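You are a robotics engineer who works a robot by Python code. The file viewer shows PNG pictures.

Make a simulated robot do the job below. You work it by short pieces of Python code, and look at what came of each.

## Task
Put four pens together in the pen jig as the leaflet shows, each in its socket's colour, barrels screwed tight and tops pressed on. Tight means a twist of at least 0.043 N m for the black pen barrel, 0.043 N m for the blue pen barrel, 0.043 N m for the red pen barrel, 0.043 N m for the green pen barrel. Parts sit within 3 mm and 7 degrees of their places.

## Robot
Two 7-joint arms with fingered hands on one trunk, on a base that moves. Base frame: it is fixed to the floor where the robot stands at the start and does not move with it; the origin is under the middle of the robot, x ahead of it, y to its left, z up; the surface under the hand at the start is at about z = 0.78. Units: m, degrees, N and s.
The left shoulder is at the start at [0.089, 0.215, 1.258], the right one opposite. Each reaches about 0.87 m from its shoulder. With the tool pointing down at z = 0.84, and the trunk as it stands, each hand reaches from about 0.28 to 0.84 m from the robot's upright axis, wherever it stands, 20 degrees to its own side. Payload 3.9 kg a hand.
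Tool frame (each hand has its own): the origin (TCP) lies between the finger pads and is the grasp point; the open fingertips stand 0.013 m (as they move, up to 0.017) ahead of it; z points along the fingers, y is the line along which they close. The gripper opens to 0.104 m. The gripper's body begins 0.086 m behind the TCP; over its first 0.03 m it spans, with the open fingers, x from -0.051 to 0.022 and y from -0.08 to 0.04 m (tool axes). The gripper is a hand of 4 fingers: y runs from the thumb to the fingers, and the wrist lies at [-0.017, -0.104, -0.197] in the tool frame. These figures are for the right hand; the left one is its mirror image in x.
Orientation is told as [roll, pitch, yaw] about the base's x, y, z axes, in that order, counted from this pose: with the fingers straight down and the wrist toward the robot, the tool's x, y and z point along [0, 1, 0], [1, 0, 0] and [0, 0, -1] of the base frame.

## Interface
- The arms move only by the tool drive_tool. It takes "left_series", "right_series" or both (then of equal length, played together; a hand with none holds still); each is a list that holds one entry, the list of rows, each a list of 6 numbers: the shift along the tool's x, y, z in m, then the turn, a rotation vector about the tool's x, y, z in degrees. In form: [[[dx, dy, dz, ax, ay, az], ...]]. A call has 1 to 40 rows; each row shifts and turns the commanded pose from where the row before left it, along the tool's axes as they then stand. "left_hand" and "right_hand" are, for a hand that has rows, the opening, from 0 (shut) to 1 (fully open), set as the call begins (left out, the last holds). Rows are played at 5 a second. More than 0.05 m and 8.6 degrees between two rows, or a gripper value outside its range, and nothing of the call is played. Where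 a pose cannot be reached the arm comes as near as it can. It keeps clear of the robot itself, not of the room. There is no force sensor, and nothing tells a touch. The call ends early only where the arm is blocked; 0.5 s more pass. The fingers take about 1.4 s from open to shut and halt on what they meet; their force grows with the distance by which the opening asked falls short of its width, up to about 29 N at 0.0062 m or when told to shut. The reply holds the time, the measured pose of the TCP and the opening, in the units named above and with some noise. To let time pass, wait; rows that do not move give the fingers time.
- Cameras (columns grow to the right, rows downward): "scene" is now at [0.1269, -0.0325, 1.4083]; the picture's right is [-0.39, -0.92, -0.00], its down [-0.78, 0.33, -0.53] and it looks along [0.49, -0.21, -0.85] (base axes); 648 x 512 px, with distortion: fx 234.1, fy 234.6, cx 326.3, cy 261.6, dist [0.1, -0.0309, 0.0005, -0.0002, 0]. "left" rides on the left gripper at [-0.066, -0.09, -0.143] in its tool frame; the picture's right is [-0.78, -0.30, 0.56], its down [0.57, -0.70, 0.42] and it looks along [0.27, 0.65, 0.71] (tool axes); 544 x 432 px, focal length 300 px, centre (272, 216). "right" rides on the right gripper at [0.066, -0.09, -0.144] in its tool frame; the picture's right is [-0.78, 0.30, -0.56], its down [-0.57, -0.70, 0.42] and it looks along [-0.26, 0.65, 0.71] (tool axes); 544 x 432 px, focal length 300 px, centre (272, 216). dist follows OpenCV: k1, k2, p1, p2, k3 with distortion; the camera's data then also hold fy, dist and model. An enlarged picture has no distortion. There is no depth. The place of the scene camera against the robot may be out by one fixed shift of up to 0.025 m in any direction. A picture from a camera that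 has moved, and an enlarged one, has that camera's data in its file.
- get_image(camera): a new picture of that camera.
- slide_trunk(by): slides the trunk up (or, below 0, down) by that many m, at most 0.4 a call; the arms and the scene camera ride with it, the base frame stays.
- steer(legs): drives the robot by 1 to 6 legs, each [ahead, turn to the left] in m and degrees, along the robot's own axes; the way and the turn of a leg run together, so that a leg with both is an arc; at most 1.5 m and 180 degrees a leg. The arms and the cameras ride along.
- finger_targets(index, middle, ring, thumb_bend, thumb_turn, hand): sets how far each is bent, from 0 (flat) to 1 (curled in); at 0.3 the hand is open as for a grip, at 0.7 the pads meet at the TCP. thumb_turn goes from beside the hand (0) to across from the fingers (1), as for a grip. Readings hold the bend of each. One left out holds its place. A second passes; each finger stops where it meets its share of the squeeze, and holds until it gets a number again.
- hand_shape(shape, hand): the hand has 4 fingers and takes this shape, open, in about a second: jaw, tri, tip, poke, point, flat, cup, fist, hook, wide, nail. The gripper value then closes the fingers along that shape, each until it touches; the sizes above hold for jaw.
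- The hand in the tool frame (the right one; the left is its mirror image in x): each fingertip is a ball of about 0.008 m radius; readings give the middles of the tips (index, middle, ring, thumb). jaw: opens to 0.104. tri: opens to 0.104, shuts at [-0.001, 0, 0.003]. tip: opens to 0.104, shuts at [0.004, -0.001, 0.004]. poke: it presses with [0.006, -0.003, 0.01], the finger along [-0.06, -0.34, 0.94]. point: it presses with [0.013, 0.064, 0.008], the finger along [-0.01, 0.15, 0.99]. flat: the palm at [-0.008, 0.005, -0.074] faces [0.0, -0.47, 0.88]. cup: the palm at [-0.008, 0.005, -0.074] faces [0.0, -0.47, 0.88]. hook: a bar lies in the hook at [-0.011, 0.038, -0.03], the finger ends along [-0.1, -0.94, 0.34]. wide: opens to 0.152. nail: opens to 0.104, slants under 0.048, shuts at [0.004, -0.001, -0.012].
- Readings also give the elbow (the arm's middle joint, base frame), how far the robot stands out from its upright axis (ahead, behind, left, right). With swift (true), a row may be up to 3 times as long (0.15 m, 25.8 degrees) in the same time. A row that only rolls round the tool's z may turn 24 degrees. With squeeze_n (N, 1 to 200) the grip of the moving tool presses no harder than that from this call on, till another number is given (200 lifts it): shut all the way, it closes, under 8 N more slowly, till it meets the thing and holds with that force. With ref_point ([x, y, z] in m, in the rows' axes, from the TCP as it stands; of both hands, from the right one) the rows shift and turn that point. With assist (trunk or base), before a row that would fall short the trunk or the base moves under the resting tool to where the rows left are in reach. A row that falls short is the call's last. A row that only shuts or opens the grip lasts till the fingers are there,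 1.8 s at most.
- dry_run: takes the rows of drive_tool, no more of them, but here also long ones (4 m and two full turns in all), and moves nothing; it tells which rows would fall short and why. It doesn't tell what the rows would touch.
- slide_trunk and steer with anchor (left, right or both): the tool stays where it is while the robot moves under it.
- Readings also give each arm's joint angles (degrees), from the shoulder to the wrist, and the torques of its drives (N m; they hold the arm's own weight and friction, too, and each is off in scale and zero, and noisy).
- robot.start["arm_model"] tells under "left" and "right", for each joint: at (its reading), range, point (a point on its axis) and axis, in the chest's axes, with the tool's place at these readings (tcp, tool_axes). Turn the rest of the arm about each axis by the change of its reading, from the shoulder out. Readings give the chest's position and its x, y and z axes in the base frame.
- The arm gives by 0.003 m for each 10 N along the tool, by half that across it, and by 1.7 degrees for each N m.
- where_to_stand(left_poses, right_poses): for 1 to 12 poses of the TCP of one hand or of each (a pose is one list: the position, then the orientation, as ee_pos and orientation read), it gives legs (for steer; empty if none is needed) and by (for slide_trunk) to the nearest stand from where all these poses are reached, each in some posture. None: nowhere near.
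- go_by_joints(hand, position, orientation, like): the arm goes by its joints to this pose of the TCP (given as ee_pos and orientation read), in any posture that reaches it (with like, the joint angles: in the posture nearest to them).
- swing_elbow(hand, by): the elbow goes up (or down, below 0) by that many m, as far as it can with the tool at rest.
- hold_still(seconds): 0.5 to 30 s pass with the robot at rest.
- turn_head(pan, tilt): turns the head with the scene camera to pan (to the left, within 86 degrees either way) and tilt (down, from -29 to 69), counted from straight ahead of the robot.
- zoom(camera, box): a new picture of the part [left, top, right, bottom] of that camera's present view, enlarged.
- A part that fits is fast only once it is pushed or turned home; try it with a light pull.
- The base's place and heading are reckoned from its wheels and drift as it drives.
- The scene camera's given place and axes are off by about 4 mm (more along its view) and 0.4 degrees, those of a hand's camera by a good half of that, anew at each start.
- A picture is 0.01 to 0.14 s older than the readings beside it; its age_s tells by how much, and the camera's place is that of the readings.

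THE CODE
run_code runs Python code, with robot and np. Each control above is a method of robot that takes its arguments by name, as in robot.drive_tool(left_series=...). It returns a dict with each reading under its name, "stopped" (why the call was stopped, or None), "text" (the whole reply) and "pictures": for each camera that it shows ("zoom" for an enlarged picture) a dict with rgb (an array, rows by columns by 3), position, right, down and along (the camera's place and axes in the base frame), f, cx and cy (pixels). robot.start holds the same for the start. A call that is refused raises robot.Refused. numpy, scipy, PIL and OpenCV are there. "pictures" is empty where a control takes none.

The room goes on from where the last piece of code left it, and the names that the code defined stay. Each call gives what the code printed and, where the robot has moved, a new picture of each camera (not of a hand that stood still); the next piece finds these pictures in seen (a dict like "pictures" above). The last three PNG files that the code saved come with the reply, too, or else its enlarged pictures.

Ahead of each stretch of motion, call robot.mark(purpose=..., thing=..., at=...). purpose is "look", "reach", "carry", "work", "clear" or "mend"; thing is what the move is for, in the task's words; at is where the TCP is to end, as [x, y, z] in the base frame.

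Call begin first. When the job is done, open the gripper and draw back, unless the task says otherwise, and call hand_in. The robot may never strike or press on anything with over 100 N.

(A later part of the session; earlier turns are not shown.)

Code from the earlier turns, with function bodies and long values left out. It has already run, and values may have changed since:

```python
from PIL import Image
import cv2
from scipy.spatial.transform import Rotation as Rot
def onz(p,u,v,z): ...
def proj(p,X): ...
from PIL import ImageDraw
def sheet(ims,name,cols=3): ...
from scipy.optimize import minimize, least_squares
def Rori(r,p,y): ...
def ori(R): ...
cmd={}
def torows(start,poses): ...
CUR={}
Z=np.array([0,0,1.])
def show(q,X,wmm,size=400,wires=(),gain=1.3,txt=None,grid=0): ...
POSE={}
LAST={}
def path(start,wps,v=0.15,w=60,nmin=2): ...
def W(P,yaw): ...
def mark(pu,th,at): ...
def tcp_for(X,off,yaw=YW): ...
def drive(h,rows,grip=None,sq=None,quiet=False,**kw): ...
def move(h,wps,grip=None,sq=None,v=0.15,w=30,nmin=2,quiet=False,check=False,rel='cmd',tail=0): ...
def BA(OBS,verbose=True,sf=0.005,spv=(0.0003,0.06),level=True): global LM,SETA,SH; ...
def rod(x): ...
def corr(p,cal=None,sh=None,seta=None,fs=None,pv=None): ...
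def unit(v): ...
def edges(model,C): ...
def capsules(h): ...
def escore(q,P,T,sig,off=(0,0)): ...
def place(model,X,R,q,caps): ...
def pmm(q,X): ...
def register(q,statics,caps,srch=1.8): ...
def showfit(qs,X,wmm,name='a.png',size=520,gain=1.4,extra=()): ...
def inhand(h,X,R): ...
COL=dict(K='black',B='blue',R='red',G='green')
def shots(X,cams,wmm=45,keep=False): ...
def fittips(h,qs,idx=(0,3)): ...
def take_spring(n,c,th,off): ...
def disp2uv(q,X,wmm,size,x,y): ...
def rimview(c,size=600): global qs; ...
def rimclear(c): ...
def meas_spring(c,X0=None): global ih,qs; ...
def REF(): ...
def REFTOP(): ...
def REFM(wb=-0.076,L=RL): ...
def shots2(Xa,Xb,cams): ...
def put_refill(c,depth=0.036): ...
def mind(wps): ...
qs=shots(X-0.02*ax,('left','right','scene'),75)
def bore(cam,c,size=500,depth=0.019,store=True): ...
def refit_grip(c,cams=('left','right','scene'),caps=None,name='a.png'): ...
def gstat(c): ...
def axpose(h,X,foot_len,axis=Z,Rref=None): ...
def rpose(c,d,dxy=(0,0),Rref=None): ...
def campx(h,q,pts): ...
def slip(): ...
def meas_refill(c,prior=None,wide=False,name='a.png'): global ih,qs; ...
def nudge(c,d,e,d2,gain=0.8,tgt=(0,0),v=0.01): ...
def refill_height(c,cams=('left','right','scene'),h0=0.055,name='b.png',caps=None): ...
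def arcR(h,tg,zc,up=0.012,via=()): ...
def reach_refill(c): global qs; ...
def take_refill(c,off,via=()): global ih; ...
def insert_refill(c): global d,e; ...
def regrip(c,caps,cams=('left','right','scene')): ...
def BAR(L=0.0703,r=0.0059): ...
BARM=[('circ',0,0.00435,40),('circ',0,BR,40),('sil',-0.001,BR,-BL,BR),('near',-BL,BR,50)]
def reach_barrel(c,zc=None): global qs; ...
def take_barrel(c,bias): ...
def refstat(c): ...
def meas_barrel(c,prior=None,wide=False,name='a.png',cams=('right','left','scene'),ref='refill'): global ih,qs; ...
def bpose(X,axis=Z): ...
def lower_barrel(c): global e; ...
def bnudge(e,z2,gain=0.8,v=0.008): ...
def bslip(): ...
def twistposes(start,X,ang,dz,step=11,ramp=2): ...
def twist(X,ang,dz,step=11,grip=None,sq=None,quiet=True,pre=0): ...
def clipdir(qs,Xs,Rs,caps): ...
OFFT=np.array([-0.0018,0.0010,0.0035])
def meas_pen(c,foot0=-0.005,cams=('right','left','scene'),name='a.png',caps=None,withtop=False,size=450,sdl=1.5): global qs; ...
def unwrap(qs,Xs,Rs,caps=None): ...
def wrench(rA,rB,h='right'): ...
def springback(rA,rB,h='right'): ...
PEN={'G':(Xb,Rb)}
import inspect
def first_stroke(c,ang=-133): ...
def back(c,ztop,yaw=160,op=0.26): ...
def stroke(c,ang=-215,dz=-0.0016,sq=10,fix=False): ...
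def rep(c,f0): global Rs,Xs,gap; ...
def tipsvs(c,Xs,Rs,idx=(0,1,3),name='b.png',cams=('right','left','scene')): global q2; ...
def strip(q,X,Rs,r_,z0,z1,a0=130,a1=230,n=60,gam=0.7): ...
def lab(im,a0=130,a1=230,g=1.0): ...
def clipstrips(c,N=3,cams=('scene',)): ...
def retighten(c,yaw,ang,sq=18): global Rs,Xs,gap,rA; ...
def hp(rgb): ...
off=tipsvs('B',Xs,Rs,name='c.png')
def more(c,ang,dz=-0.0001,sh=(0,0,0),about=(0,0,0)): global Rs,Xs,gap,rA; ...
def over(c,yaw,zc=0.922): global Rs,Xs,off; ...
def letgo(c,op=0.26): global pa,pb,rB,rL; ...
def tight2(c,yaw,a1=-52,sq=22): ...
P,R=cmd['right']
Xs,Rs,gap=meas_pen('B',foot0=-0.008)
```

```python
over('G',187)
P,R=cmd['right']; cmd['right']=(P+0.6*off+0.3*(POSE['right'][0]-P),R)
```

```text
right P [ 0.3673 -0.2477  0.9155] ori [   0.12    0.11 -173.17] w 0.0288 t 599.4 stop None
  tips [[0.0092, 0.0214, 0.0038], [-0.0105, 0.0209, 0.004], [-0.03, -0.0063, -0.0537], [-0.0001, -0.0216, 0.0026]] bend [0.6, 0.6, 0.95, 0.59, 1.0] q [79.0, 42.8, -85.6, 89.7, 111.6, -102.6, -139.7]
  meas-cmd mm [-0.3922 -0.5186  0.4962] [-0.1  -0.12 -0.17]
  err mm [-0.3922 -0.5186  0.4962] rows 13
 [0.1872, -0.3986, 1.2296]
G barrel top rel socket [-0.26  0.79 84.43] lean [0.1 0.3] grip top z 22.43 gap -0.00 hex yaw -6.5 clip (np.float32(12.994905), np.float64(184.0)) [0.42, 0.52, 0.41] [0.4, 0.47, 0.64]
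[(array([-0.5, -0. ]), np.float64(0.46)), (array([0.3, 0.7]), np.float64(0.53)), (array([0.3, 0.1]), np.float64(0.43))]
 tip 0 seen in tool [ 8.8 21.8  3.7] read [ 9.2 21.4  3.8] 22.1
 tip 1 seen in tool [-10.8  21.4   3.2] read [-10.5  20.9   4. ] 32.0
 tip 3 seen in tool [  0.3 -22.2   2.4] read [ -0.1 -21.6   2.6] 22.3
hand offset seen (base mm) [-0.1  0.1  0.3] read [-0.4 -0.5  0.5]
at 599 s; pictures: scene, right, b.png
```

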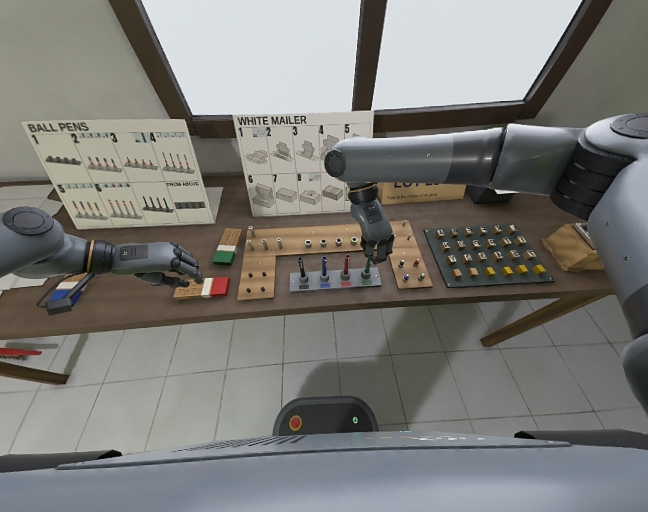

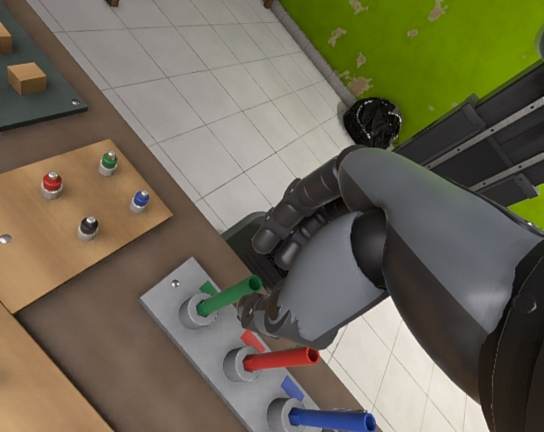

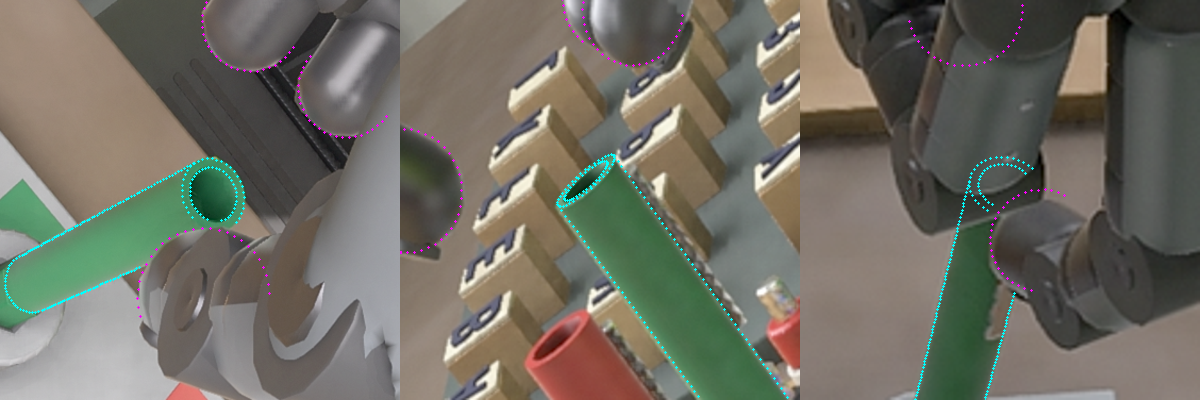

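```python
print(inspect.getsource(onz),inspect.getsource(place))
pr=corr(CUR['right'])
TX={c:np.array(onz(pr,u,v,0.806)) for c,(u,v) in dict(K=(89,226),B=(141,199),R=(52,183),G=(109,159)).items()}; print(TX)
TOPQ2={c:shots(TX[c],('right','scene','left'),50) for c in 'KBRG'}
sheet([show(TOPQ2[c][i],TX[c],40,330,[],gain=1.3) for i in range(3) for c in 'KBRG'],'c.png',4)
tight2('G',187,-46,sq=20)
letgo('G')
```

```text
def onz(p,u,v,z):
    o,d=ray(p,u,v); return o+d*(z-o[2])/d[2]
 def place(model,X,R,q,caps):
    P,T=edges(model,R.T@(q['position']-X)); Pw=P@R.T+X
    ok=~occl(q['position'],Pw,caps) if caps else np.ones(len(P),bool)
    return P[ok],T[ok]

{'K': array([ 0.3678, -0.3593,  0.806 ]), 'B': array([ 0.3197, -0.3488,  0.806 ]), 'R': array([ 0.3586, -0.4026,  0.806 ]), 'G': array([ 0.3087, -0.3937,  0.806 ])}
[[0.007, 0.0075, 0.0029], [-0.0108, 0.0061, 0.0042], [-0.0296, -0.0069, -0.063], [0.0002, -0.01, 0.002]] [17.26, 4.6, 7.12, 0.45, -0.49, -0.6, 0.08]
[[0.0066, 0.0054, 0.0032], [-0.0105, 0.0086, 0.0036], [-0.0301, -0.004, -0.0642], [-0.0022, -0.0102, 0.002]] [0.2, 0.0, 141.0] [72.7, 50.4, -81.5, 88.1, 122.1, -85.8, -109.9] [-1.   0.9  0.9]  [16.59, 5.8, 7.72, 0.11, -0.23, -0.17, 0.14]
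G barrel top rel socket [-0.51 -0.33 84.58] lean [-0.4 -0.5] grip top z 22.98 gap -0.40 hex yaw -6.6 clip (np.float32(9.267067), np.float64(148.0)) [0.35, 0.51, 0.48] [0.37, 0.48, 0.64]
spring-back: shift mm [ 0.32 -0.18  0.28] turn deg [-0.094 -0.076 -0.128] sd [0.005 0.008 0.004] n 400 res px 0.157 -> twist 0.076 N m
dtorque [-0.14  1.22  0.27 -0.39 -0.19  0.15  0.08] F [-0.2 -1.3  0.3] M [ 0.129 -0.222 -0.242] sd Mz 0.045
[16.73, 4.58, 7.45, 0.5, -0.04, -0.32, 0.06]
at 607 s; pictures: scene, right, c.png, a.png, b.png
```

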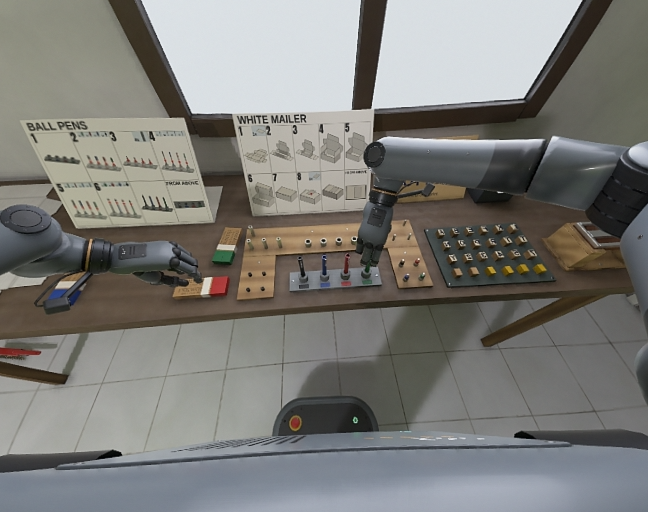

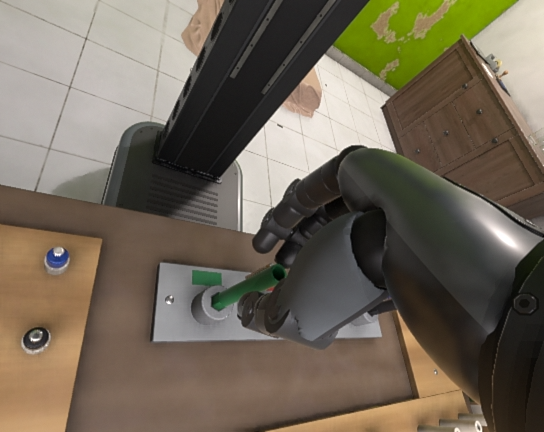

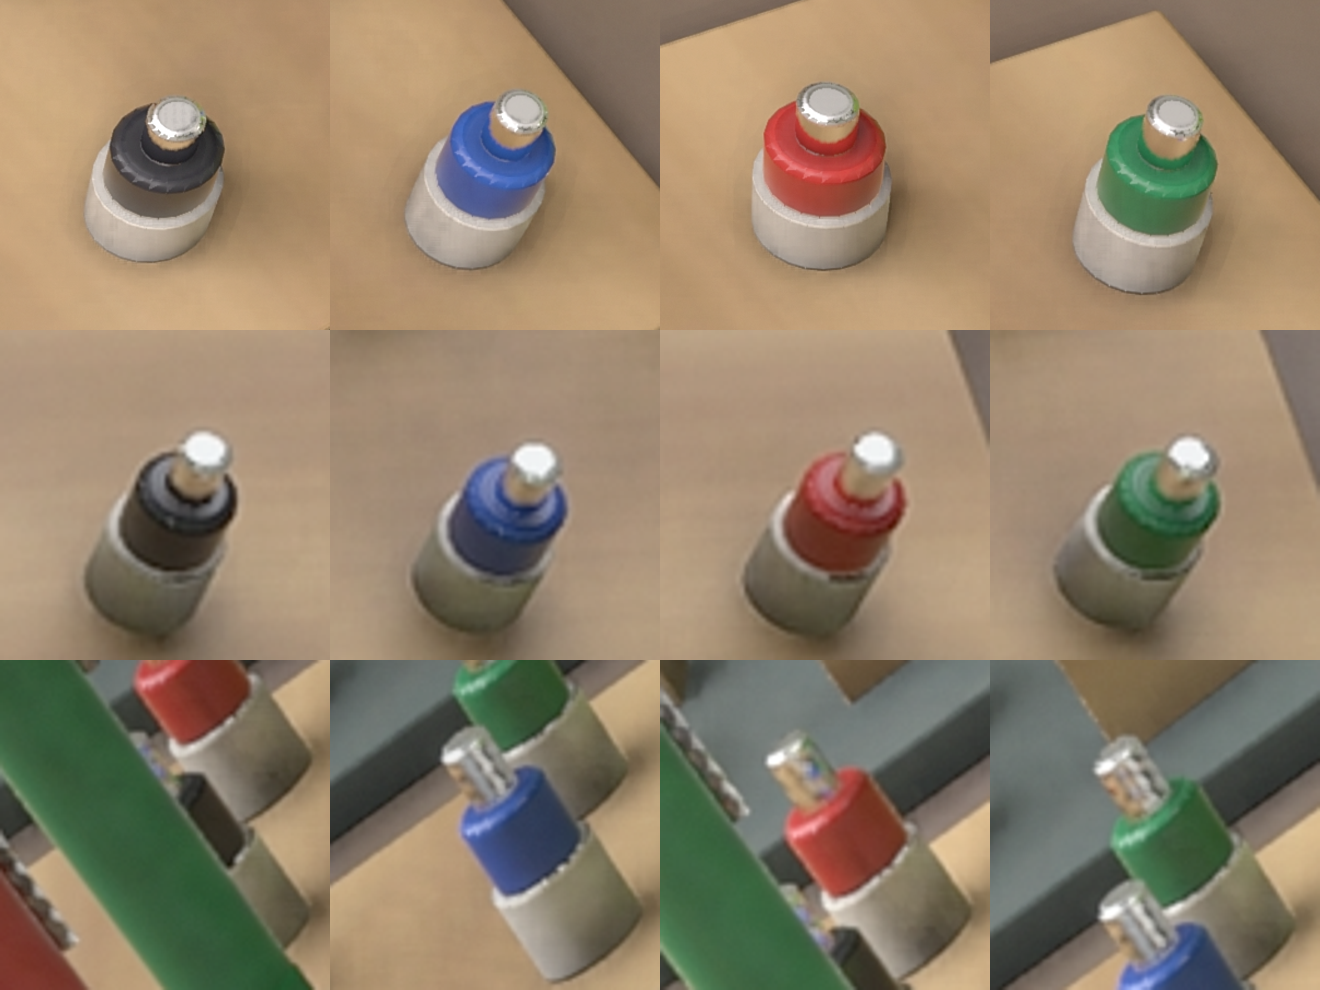

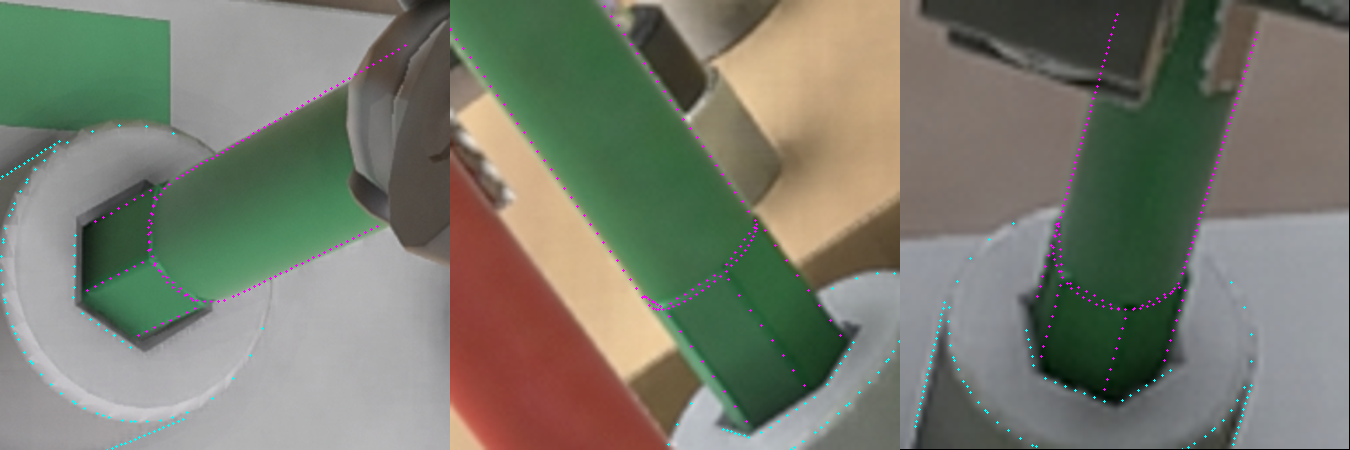

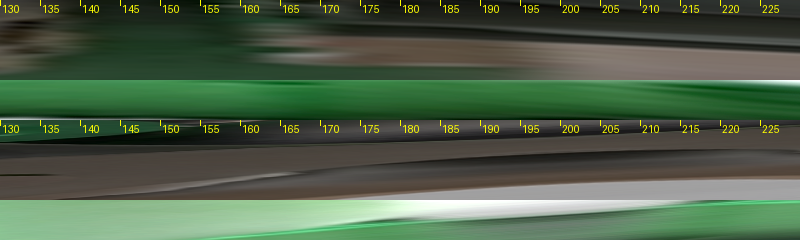

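```python
def topmodel(hc=0.009,rc=0.0058,hb=0.0065,rb=0.0028,hold=True,rh=0.0066,hh=0.010):
    m=[('near',0,rc,36),('sil',0.0005,rc,hc-0.001,rc),('far',hc-0.0004,rc-0.0003,30),('sil',hc+0.0008,rb,hc+hb-0.0006,rb),('far',hc+hb-0.0003,rb-0.0002,16)]
    return m+([('near',-hh,rh,40),('sil',-0.0005,rh,-hh+0.0005,rh)] if hold else [])
def joint(x,ret=False):
    m=topmodel(x[0],x[1],x[2],x[3],True,x[4],x[5]); s=0
    out=[]
    for j,c in enumerate('KBRG'):
        X=np.r_[x[7+2*j:9+2*j],x[6]]
        for i,q in enumerate(TOPQ2[c]):
            if c=='K' and i==2: out.append(None); continue
            P,T=edges(m,q['position']-X); sh=x[15+2*i:17+2*i]*1e3*pmm(q,X)
            s+=escore(q,P+X,T,SG,tuple(sh)).mean(); out.append(P+X)
    return out if ret else -s+0.05*np.sum((x[15:]/0.001)**2)
from scipy.optimize import minimize
x=np.r_[0.009,0.0058,0.0065,0.0028,0.0066,0.010,0.7985,np.concatenate([TX[c][:2] for c in 'KBRG']),np.zeros(6)]
# first the places alone
for SG in (3.0,1.6,0.8):
    o=minimize(lambda y:joint(x+y*1e-3),np.zeros(len(x)),method='Powell',options=dict(xtol=0.02,ftol=1e-4,maxiter=4,direc=np.eye(len(x))*0.3)); x=x+o.x*1e-3; print(SG,o.fun,(x*1e3).round(2))
out=joint(x,True); ims=[]
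for i in range(3):
    for j,c in enumerate('KBRG'):
        q=dict(TOPQ2[c][i]); X=np.r_[x[7+2*j:9+2*j],x[6]]; sh=x[15+2*i:17+2*i]*1e3*pmm(q,X); q['cx']+=sh[0]; q['cy']+=sh[1]
        ims.append(show(q,X+0.003*Z,34,330,[out[j*3+i]] if out[j*3+i] is not None else [],gain=1.2))
sheet(ims,'a.png',4)
```

```text
3.0 -6.068766955650372 [  10.5     5.79    7.4     2.5     6.87   13.06  799.55  366.4  -360.35  317.77 -349.57  356.91 -404.22  308.07 -393.49   -0.13    0.06    0.41    0.22
    0.16    0.68]
1.6 -6.090662826046871 [   9.87    5.85    7.4     2.58    6.91   12.58  799.49  366.47 -360.37  317.82 -349.55  356.92 -404.24  308.11 -393.5    -0.1     0.04    0.26    0.02
    0.1     0.5 ]
0.8 -6.228170700135897 [   9.81    5.85    7.4     3.      6.95   12.41  799.46  366.54 -360.36  317.82 -349.61  356.94 -404.27  308.09 -393.56   -0.1     0.05    0.34    0.03
    0.12    0.55]
at 607 s; pictures: a.png
```

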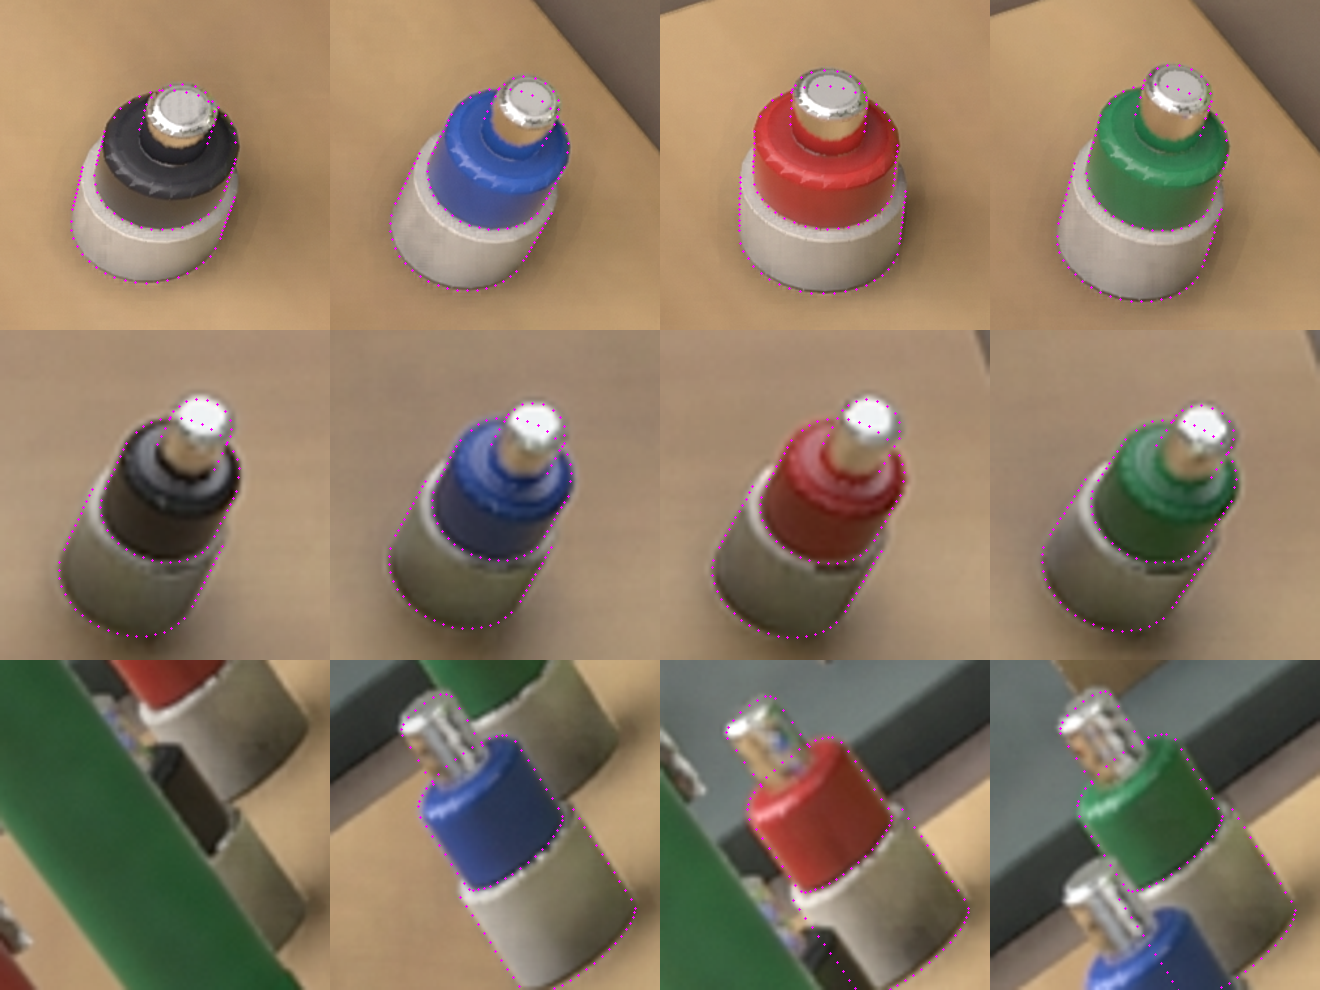

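```python
for j,c in enumerate('KBRG'): LM['t'+c]=np.r_[x[7+2*j:9+2*j],x[6]]
HC,RC,HB_,RB_=0.0098,0.00585,0.0074,0.003
TOPH=topmodel(HC,RC,HB_,RB_,True,0.00695,0.0124); TOPM=topmodel(HC,RC,HB_,RB_,False)
YT=36; GT=0.0066
def reach_top(c,zc=None):
    global qs
    X=LM['t'+c]; T=tcp_for(X+GT*Z,OFFT,YT); mark('reach',COL[c]+' pen top',T)
    P,R=cmd['right']; zc=max(P[2]+0.03,0.922) if zc is None else zc
    d=(T-P)*[1,1,0]; L=np.linalg.norm(d); y0=ori(R)[2]; yi=lambda s:Rori(0,0,y0+(YT-y0)*s)
    wps=[(np.r_[P[:2],zc-0.008],R),(np.r_[(P+d*0.02/L)[:2],zc],yi(0.1)),(np.r_[(T-d*0.045/L)[:2],zc-0.004],yi(0.75)),(T+0.06*Z-d*0.006/L,yi(1)),W(T+0.022*Z,YT)]
    r=move('right',wps,grip=0.21,v=0.13,w=38,quiet=True,check=True,tail=1)
    print('SHORT' if 'out of reach' in r['text'] else '',r['right_joint angles'],r['right_elbow'])
    caps=capsules('right'); qs=shots(X+0.015*Z,('right','left','scene'),75)
    for q in qs: register(q,[(TOPH,X,np.eye(3))],caps,2.5)
    print([(q['reg'][0].round(1),round(q['reg'][1],2)) for q in qs])
    tp=fittips('right',[q for q in qs if q['reg'][1]>0.35],(0,1,3)); showfit(qs,X+0.015*Z,65,'b.png',size=400)
    P,R=cmd['right']; t=np.array(LAST['right']['right_fingertips'])[[0,1,3]]
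    off=np.mean(tp,0)-(P+R@t.mean(0)); rd=POSE['right'][0]-P; print('hand offset seen (base mm)',(off*1e3).round(1),'read',(rd*1e3).round(1))
    return off,rd
off,rd=reach_top('K')
```

```text
[68.4, 80.7, -104.2, 113.1, 80.8, -13.0, -3.4] [0.0259, -0.5076, 1.2541]
[(array([-0.4,  0.1]), np.float64(0.5)), (array([0.1, 0.9]), np.float64(0.3)), (array([ 0.4, -0.1]), np.float64(0.57))]
 tip 0 seen in tool [ 8.9 18.1  6.3] read [ 8.  18.7  3.9] 35.1
 tip 1 seen in tool [-10.8  17.9   5.2] read [-11.5  18.5   3.8] 28.4
 tip 3 seen in tool [  0.7 -20.8   3.5] read [  0.2 -19.8   2.7] 28.8
hand offset seen (base mm) [-1.   0.2 -1.5] read [-1.6  0.1 -0.9]
at 612 s; pictures: scene, right, b.png
```

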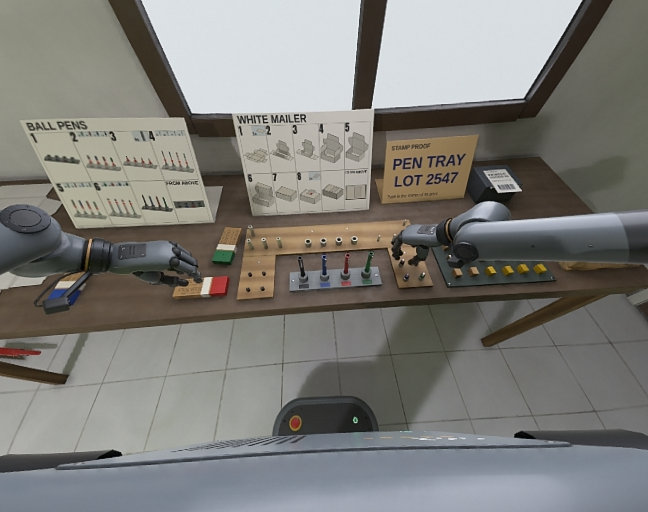

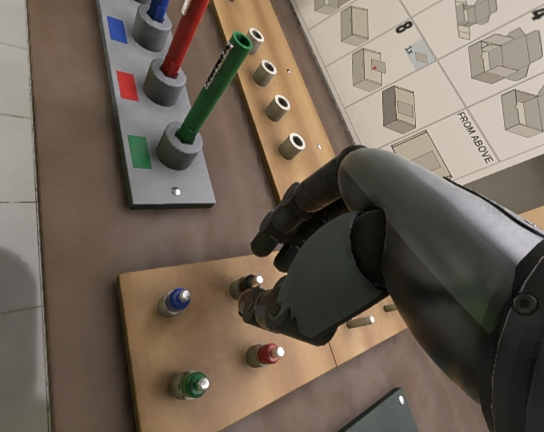

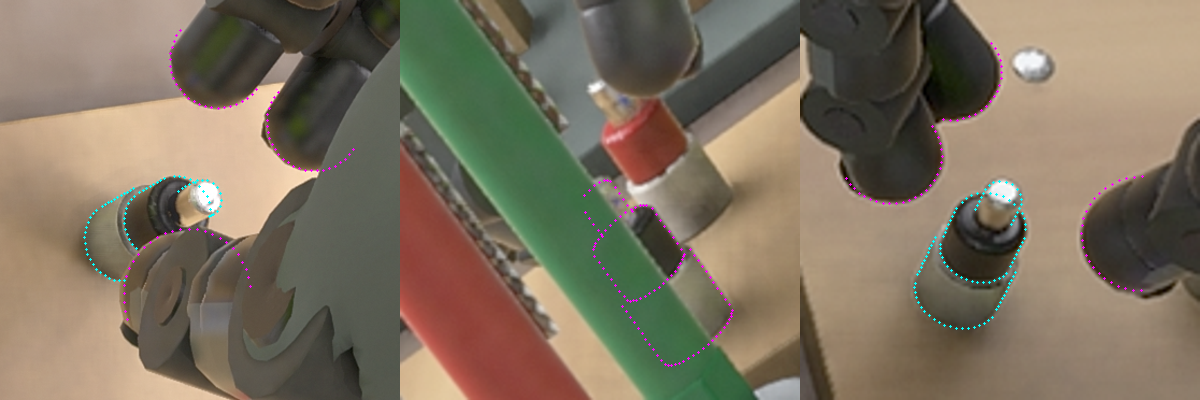

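```python
GT=0.006; YP=68
def take_top(c,off,rd,sq=14,hover=0.016):
    P,R=cmd['right']; cmd['right']=(P+0.7*off+0.3*rd,R)
    X=LM['t'+c]; th=COL[c]+' pen top'; T=tcp_for(X+GT*Z,np.array([-0.0018,0.0006,0.0035]),YT)
    mark('reach',th,T); move('right',[W(T+0.012*Z,YT),W(T,YT)],v=0.05,quiet=True)
    r=drive('right',[[0.]*6],grip=0,sq=sq,quiet=True); print(r['right_fingertips'])
    T1=tcp_for(PEN[c][0]+(hover+GT)*Z,OFFT,YP); mark('carry',th,T1); zc=T1[2]+0.008
    d=(T1-T)*[1,1,0]; L=np.linalg.norm(d); yi=lambda s:Rori(0,0,YT+(YP-YT)*s)
    wps=[(T+0.008*Z,yi(0)),(T+0.02*Z,yi(0)),(np.r_[(T+d*0.004/L)[:2],zc-0.04],yi(0.1)),(np.r_[(T+d*0.04/L)[:2],zc],yi(0.4)),(np.r_[(T1-d*0.02/L)[:2],zc],yi(1)),(T1,yi(1))]
    rows=[[0.]*6]+[[0,0,-0.002,0,0,0],[0,0,-0.006,0,0,0]]
    st=(T+0.008*Z,yi(0)); rows+=torows(st,path(st,wps[1:],0.14,30,2))+[[0.]*6]
    t=robot.dry_run(right_series=[rows])['text']; assert t.startswith('every row'),t
    r=drive('right',rows,quiet=True); print('SHORT' if 'out of reach' in r['text'] else '',r['right_fingertips'],r['right_joint angles'],((POSE['right'][0]-cmd['right'][0])*1e3).round(1))
print({c:((PEN[c][0]-LM['H'+c])*1e3).round(1) for c in 'KBRG'})
for c in 'KBRG': PEN[c]=meas_pen(c,foot0=-0.008,cams=('left','scene'),name=None)[:2]
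take_top('K',off,rd)
Xc=PEN['K'][0]+0.012*Z; qs=shots(Xc,('right','left','scene'),60); sheet([show(q,Xc,50,500,[],gain=1.4) for q in qs],'a.png',3)
```

```text
{'K': array([ 1.6,  0.6, 84.1]), 'B': array([-0.3,  0.1, 84.2]), 'R': array([-0.3,  0.4, 84.4]), 'G': array([-0.5, -0.3, 84.6])}
K barrel top rel socket [ 1.81  0.62 84.2 ] lean [1.3 0.5] grip top z 22.24 gap -0.03 hex yaw 0.9 clip (np.float32(34.9757), np.float64(180.0)) [0.67, 0.71] [0.49, 0.56]
B barrel top rel socket [-0.09 -0.18 84.15] lean [0.1 0.1] grip top z 22.43 gap -0.28 hex yaw -3.2 clip (np.float32(19.209251), np.float64(200.0)) [0.61, 0.68] [0.51, 0.6]
R barrel top rel socket [-0.22  0.16 84.32] lean [-0.1  0.2] grip top z 22.42 gap -0.10 hex yaw -3.6 clip (np.float32(14.035913), np.float64(192.0)) [0.58, 0.7] [0.61, 0.65]
G barrel top rel socket [ 1.55 -0.25 84.3 ] lean [1.  0.1] grip top z 22.70 gap -0.38 hex yaw -3.2 clip (np.float32(19.327879), np.float64(184.0)) [0.56, 0.69] [0.47, 0.65]
[[0.0067, 0.0068, 0.0054], [-0.0116, 0.0085, 0.0039], [-0.0305, -0.0078, -0.0578], [-0.0005, -0.011, 0.0032]]
 [[0.0074, 0.0033, 0.0037], [-0.0116, 0.0085, 0.0039], [-0.0297, -0.005, -0.0649], [0.0009, -0.0106, 0.0037]] [84.8, 48.7, -96.9, 112.7, 86.4, -28.7, -2.5] [ 1.3 -0.4  0.5]
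at 619 s; pictures: scene, right, a.png
```

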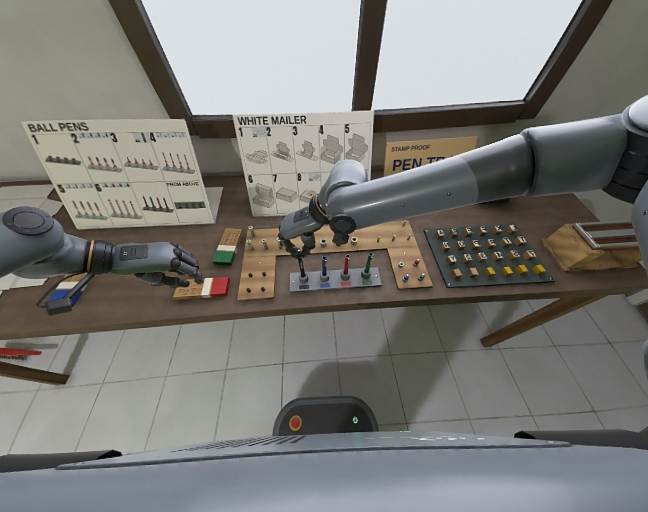

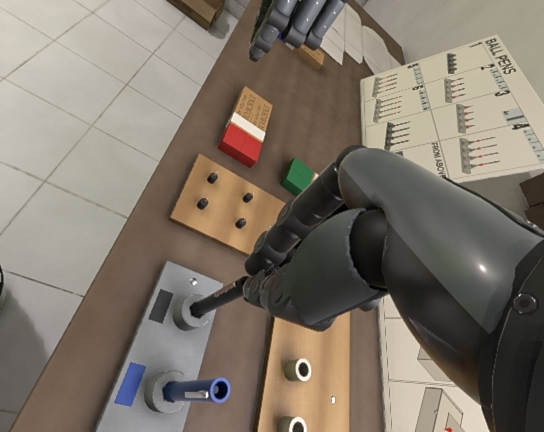

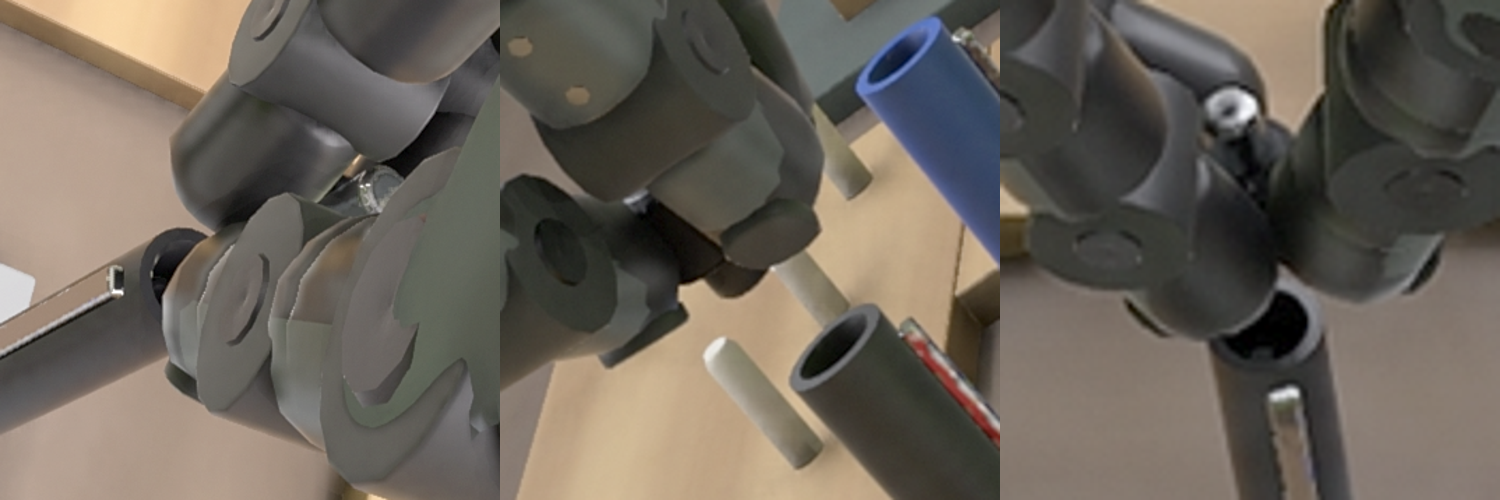

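```python
def avgshots(X,cams,wmm,N=4):
    out=[]
    for cam in cams:
        L=[shots(X,(cam,),wmm)[0] for k in range(N)]; q=L[0]; ref=np.mean([l['rgb'].mean() for l in L])
        q['rgb']=np.clip(np.mean([l['rgb'].astype(float)*ref/l['rgb'].mean() for l in L],0),0,255).astype(np.uint8); out.append(q)
    return out
def bright(im,g=0.6): return Image.fromarray((255*(np.asarray(im)/255.)**g).astype(np.uint8))
Xs,Rs,gap=meas_pen('K',foot0=-0.008,name=None); PEN['K']=(Xs,Rs)
P,R=cmd['right']; X0=P+R@OFFT-GT*Z
qs=avgshots(X0-0.002*Z,('right','left','scene'),70); caps=capsules('right')
for q in qs: register(q,[(BARM[:3],Xs,Rs)],caps,2.5)
print([(q['reg'][0].round(1),round(q['reg'][1],2)) for q in qs])
LP=0.006
m=TOPM+[('near',-LP,0.0042,24),('sil',-0.0003,0.0043,-LP,0.0042),('circ',HC+HB_,0.0022,16)]
ims=[]
for q in qs:
    Pm,_=place(m,X0,np.eye(3),q,None); ims.append(bright(show(q,X0+0.002*Z,40,640,[Pm+X0,q['static']],gain=1.0)))
sheet(ims,'a.png',3)
```

```text
K barrel top rel socket [ 1.75  0.83 84.16] lean [1.4 0.8] grip top z 22.10 gap 0.08 hex yaw 0.4 clip (np.float32(47.585472), np.float64(180.0)) [0.61, 0.68, 0.65] [0.37, 0.49, 0.55]
[(array([-0. ,  0.1]), np.float64(0.7)), (array([0.6, 0.7]), np.float64(0.58)), (array([-0. ,  0.6]), np.float64(0.72))]
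at 619 s; pictures: a.png
```

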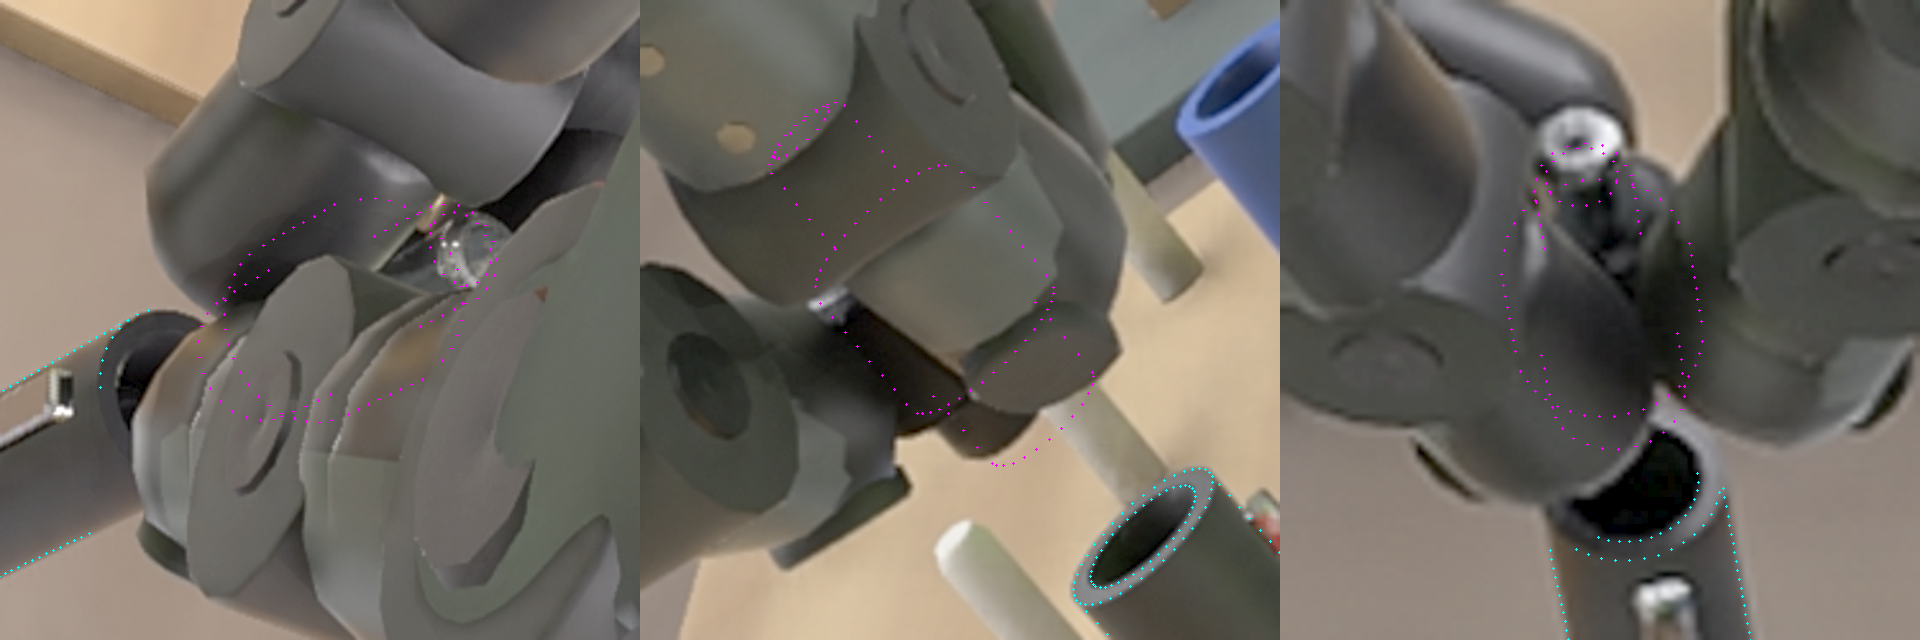

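```python
ctr=[X0+0.014*Z,X0+0.001*Z,X0+0.013*Z]
def big(q,X,wmm=20,size=640,wires=(),g=0.5):
    mm=pmm(q,X); u,v=proj(q,X)[0]; s=size/(wmm*mm)
    M=np.array([[s,0,size/2-s*u],[0,s,size/2-s*v]]); im=cv2.warpAffine(q['rgb'],M,(size,size),flags=cv2.INTER_CUBIC)
    im=bright(im,g); d=ImageDraw.Draw(im)
    for k in range(0,size,50): d.line([k,0,k,6],fill=(255,255,0)); d.line([0,k,6,k],fill=(255,255,0)); d.text((k+2,6),str(k),fill=(255,255,0)); d.text((8,k),str(k),fill=(255,255,0))
    for i,Wp in enumerate(wires):
        for a,b in proj(q,Wp)@M[:,:2].T+M[:,2]: d.ellipse([a-1,b-1,a+1,b+1],fill=[(255,0,255),(0,255,255)][i%2])
    return im,M
bg=[big(q,X) for q,X in zip(qs,ctr)]; sheet([b[0] for b in bg],'a.png',3)
for q in qs: d=unit(q['position']-X0); print('az %.0f el %.0f'%(np.degrees(np.arctan2(d[1],d[0])),np.degrees(np.arcsin(d[2]))),pmm(q,X0))
```

```text
az -148 el 54 6.223550067487539
az 101 el 17 4.724464904961344
az 174 el 54 2.34818133349445
at 619 s; pictures: a.png
```

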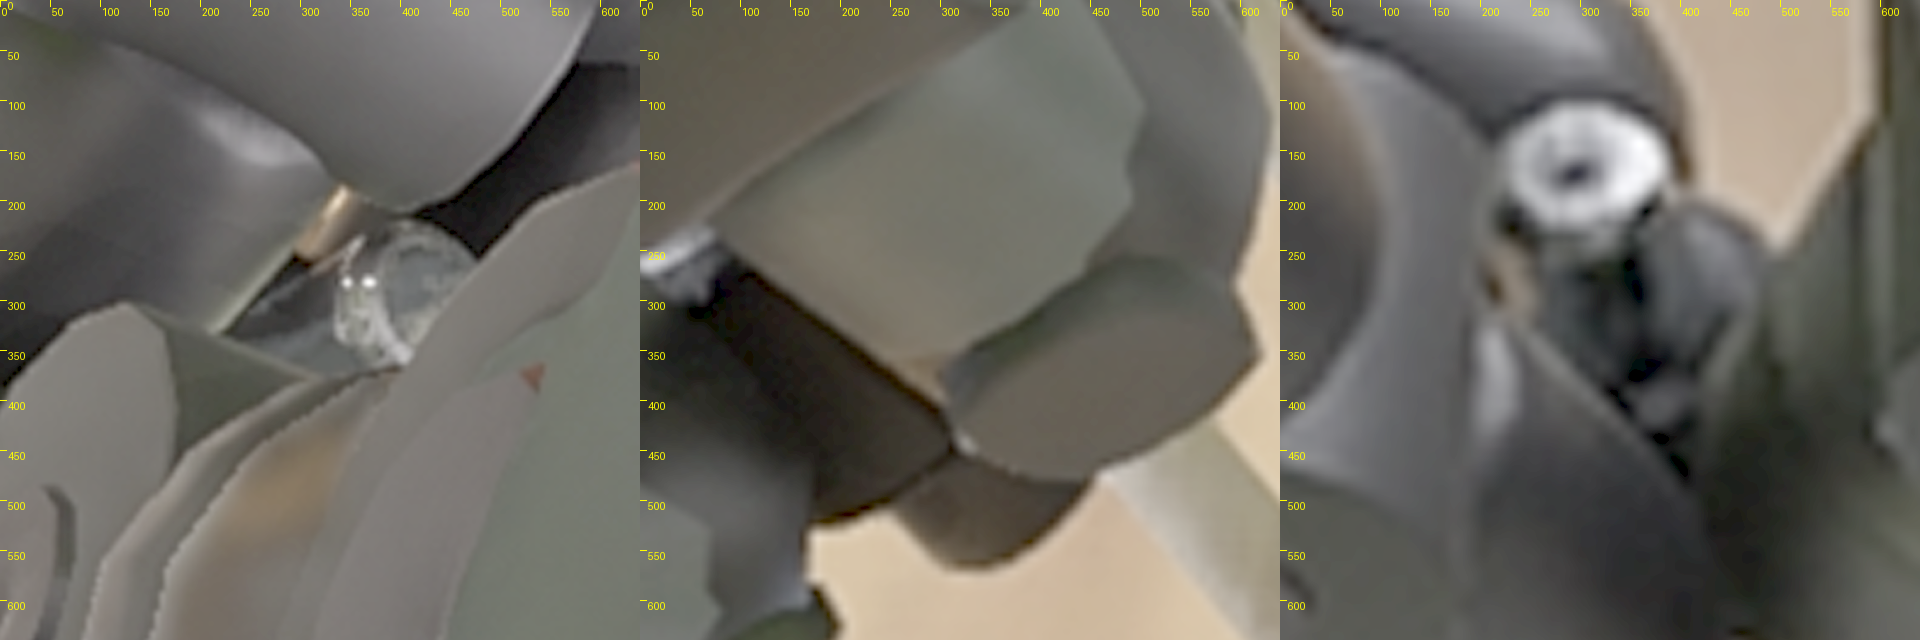

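```python
def curve(kind,X,R,q,z,r_,z1=None):
    C=R.T@(q['position']-X); az=np.arctan2(C[1],C[0])
    if kind in('near','far','circ'):
        a=az+np.linspace(-1.7,1.7,120)*(1.85 if kind=='circ' else 1)+(np.pi if kind=='far' else 0); return np.c_[r_*np.cos(a),r_*np.sin(a),0*a+z]@R.T+X
    out=[]
    for sg in(-1,1):
        a=az+sg*np.arccos(r_/np.hypot(*C[:2])); out.append(np.c_[np.full(80,r_*np.cos(a)),np.full(80,r_*np.sin(a)),np.linspace(z,z1,80)]@R.T+X)
    return np.vstack(out)
def pdist(pts,uv):
    d=[]
    for p in np.array(pts,float):
        k=np.argmin(np.linalg.norm(uv-p,axis=1)); k2=k+1 if k+1<len(uv) and np.linalg.norm(uv[k+1]-uv[k])<30 else k-1
        t=unit(uv[k2]-uv[k])*(1 if k2>k else -1); v=p-uv[k]; d.append(t[0]*v[1]-t[1]*v[0])
    return np.array(d)
def fitpicks(picks,qs,Ms,Xp,free_plug=False,sdt=5,sdp=0.0012):
    def pose(y): R=rod(np.radians([y[3],y[4],0])); return Xp+GT*Z+y[:3]*1e-3-R@Z*GT,R
    def res(y):
        X,R=pose(y); lp,rp=(y[5]*1e-3,y[6]*1e-3) if free_plug else (LP,RP); out=[]
        for i,k,pts,sd in picks:
            kind,z,r_,z1={'cb':('near',0,RC,0),'ps':('sil',0,rp,-lp),'pb':('near',-lp,rp-0.0001,0),'ct':('near',HC-0.0004,RC-0.0003,0),'cf':('far',HC-0.0004,RC-0.0003,0),'cs':('sil',0,RC,HC),'bf':('far',HC+HB_-0.0003,RB_-0.0002,0),'bs':('sil',HC,RB_,HC+HB_)}[k]
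            uv=proj(qs[i],curve(kind,X,R,qs[i],z,r_,z1))@Ms[i][:,:2].T+Ms[i][:,2]; out.append(pdist(pts,uv)/32/sd/np.sqrt(max(1,len(pts)/2.5)))
        return np.r_[np.concatenate(out),y[:2]*1e-3/sdp,y[2]/2.5,y[3:5]/sdt,([(y[5]-5)/2,(y[6]-4.2)/0.25] if free_plug else [])]
    o=least_squares(res,np.r_[np.zeros(5),[5,4.2] if free_plug else []],diff_step=None,x_scale=1.0); X,R=pose(o.x); C=np.linalg.inv(o.jac.T@o.jac)
    lp=o.x[5]*1e-3 if free_plug else LP; J=np.array([[1,0,0,0,-(lp+GT)*17.45],[0,1,0,(lp+GT)*17.45,0]]); print('fit',o.x.round(2),'sd',np.sqrt(np.diag(C)).round(2),'plug sd',np.sqrt(np.diag(J@C[:5,:5]@J.T)).round(2),'cost %.1f'%o.cost)
    return X,R,o.x
Ms=[b[1] for b in bg]
picks=[(1,'cb',[(170,524),(205,520),(245,505),(280,480),(313,452)],0.1),(1,'ps',[(252,515),(270,538)],0.12),(1,'pb',[(300,565),(335,571),(375,557),(415,525),(450,485)],0.1),(1,'ct',[(15,262),(60,240)],0.4),
 (0,'bf',[(400,218),(420,218),(445,226),(465,243),(476,256)],0.15),(2,'bf',[(222,150),(245,118),(275,102),(310,100),(350,112),(380,140),(390,170)],0.15)]
RP=0.0042
Xt,Rt,y=fitpicks(picks,qs,Ms,X0,True)
lp,rp=y[5]*1e-3,y[6]*1e-3
m=TOPM+[('near',-lp,rp,24),('sil',-0.0003,rp,-lp,rp),('near',HC-0.0004,RC-0.0003,30)]
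sheet([big(q,X,wires=[place(m,Xt,Rt,q,None)[0]@Rt.T+Xt])[0] for q,X in zip(qs,ctr)],'a.png',3)
print('plug end rel barrel top',((Xt-Rt@Z*lp-PEN['K'][0])*1e3).round(2),'lean',np.degrees((Rt@Z)[:2]).round(1))
```

```text
fit [ 2.21 -0.34 -0.17 -1.38  2.96  4.6   3.97] sd [0.16 0.36 0.06 2.06 0.9  0.19 0.18] plug sd [0.29 0.74] cost 15.8
plug end rel barrel top [ 1.73 -0.81 11.29] lean [3.  1.4]
at 619 s; pictures: a.png
```

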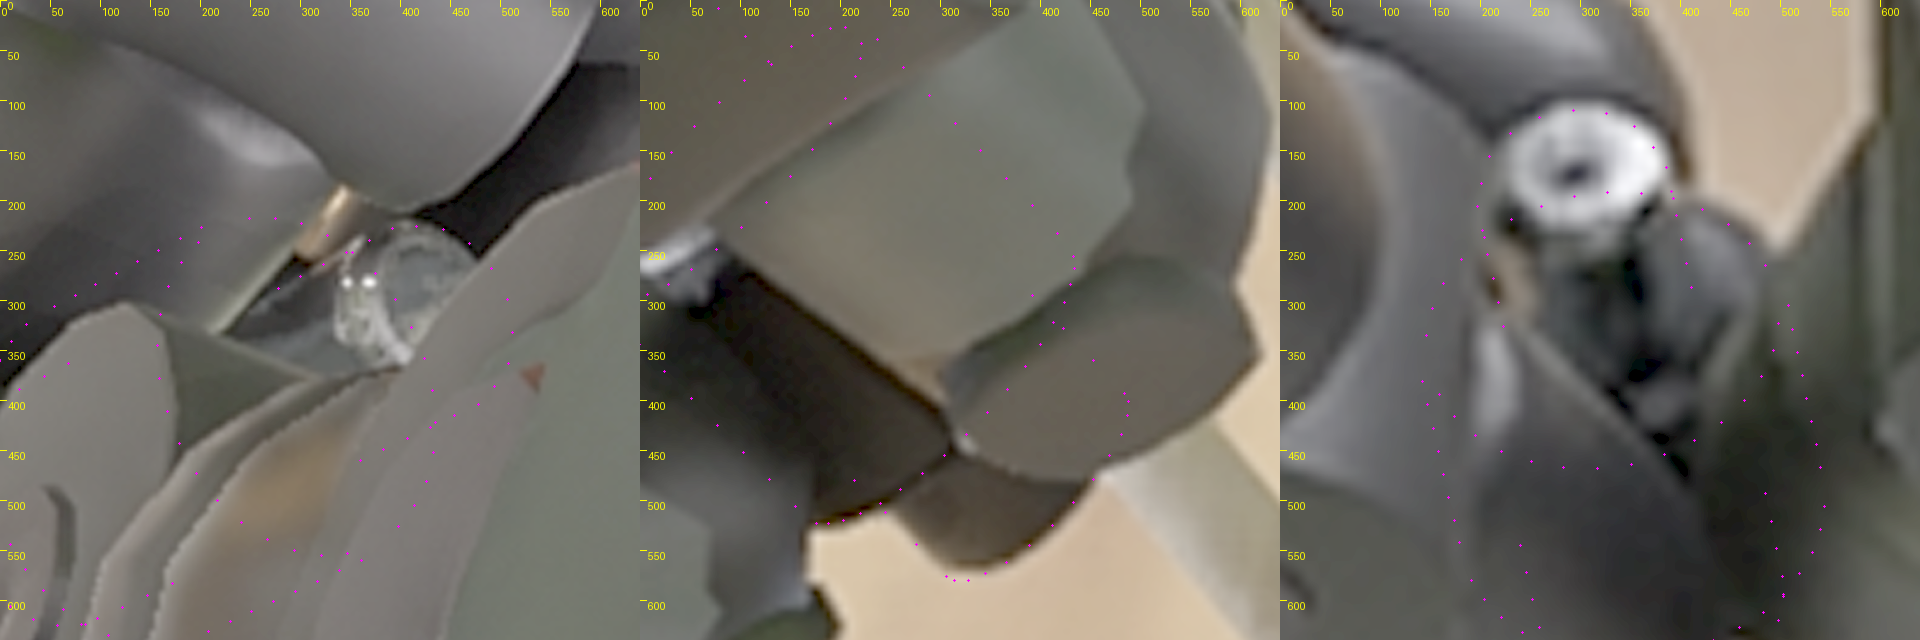

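```python
LP,RP=0.0047,0.0040
iht=inhand('right',Xt,Rt); print(iht[0]*1e3)
def toppose(c,h,lean=0.7):
    """hand pose that puts the collar's underside h over the barrel's rim"""
    Xs,Rs=PEN[c]; R=cmd['right'][1]; ax=R@iht[1]@Z; b=Rs@Z
    Q=rod(lean*Rot.align_vectors([b],[ax])[0].as_rotvec()); Rn=Q@R; a2=Q@ax
    end=Xs+b*(h-LP); return (end+a2*LP-Rn@iht[0],Rn)
mark('carry','black pen top',toppose('K',0)[0])
move('right',[toppose('K',0.011),toppose('K',LP+0.0015)],v=0.02,w=6,quiet=True,tail=1)
def looktop(c,X0=None):
    global qs,Ms,ctr,Xs,Rs
    Xs,Rs=PEN[c]; P,R=cmd['right']; X0=P+R@iht[0] if X0 is None else X0; R0=R@iht[1]; caps=capsules('right')+[(X0-0.003*Z,X0+0.012*Z,0.0062)]
    Xs,Rs,gap=meas_pen(c,foot0=-0.008,name=None,caps=caps); PEN[c]=(Xs,Rs)
    qs=avgshots(X0-0.004*Z,('right','left','scene'),70)
    for q in qs: register(q,[(BARM[:3]+CLIPM(c),Xs,Rs)] if 0 else [(BARM[:3],Xs,Rs)],caps,1.5)
    print([(q['reg'][0].round(1),round(q['reg'][1],2)) for q in qs])
    ctr=[X0+0.012*Z,X0-0.003*Z,X0+0.011*Z]; m=TOPM+[('near',-LP,RP,24),('sil',-0.0003,RP,-LP,RP)]
    bg=[big(q,X,wires=[place(m,X0,R0,q,None)[0]@R0.T+X0,place(BARM[:3],Xs,Rs,q,None)[0]@Rs.T+Xs]) for q,X in zip(qs,ctr)]; Ms=[b[1] for b in bg]
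    sheet([b[0] for b in bg],'a.png',3); print('predicted collar underside rel rim',((X0-Xs)*1e3).round(2),LAST['right']['right_fingertips']); return X0,R0
X0,R0=looktop('K')
```

```text
[-3.7454  1.2606  9.6574]
K barrel top rel socket [ 1.61  1.11 84.23] lean [1.3 0.9] grip top z 22.35 gap -0.10 hex yaw -0.3 clip (np.float32(43.359512), np.float64(180.0)) [0.62, 0.63, 0.65] [0.35, 0.49, 0.55]
[(array([ 1.4, -1.2]), np.float64(0.73)), (array([0.7, 0.6]), np.float64(0.65)), (array([-0.1, -0.5]), np.float64(0.75))]
predicted collar underside rel rim [ 0.32 -0.18  6.12] [[0.0074, 0.0033, 0.0037], [-0.0116, 0.0085, 0.0039], [-0.0297, -0.005, -0.0649], [0.0009, -0.0106, 0.0037]]
at 620 s; pictures: scene, right, a.png
```

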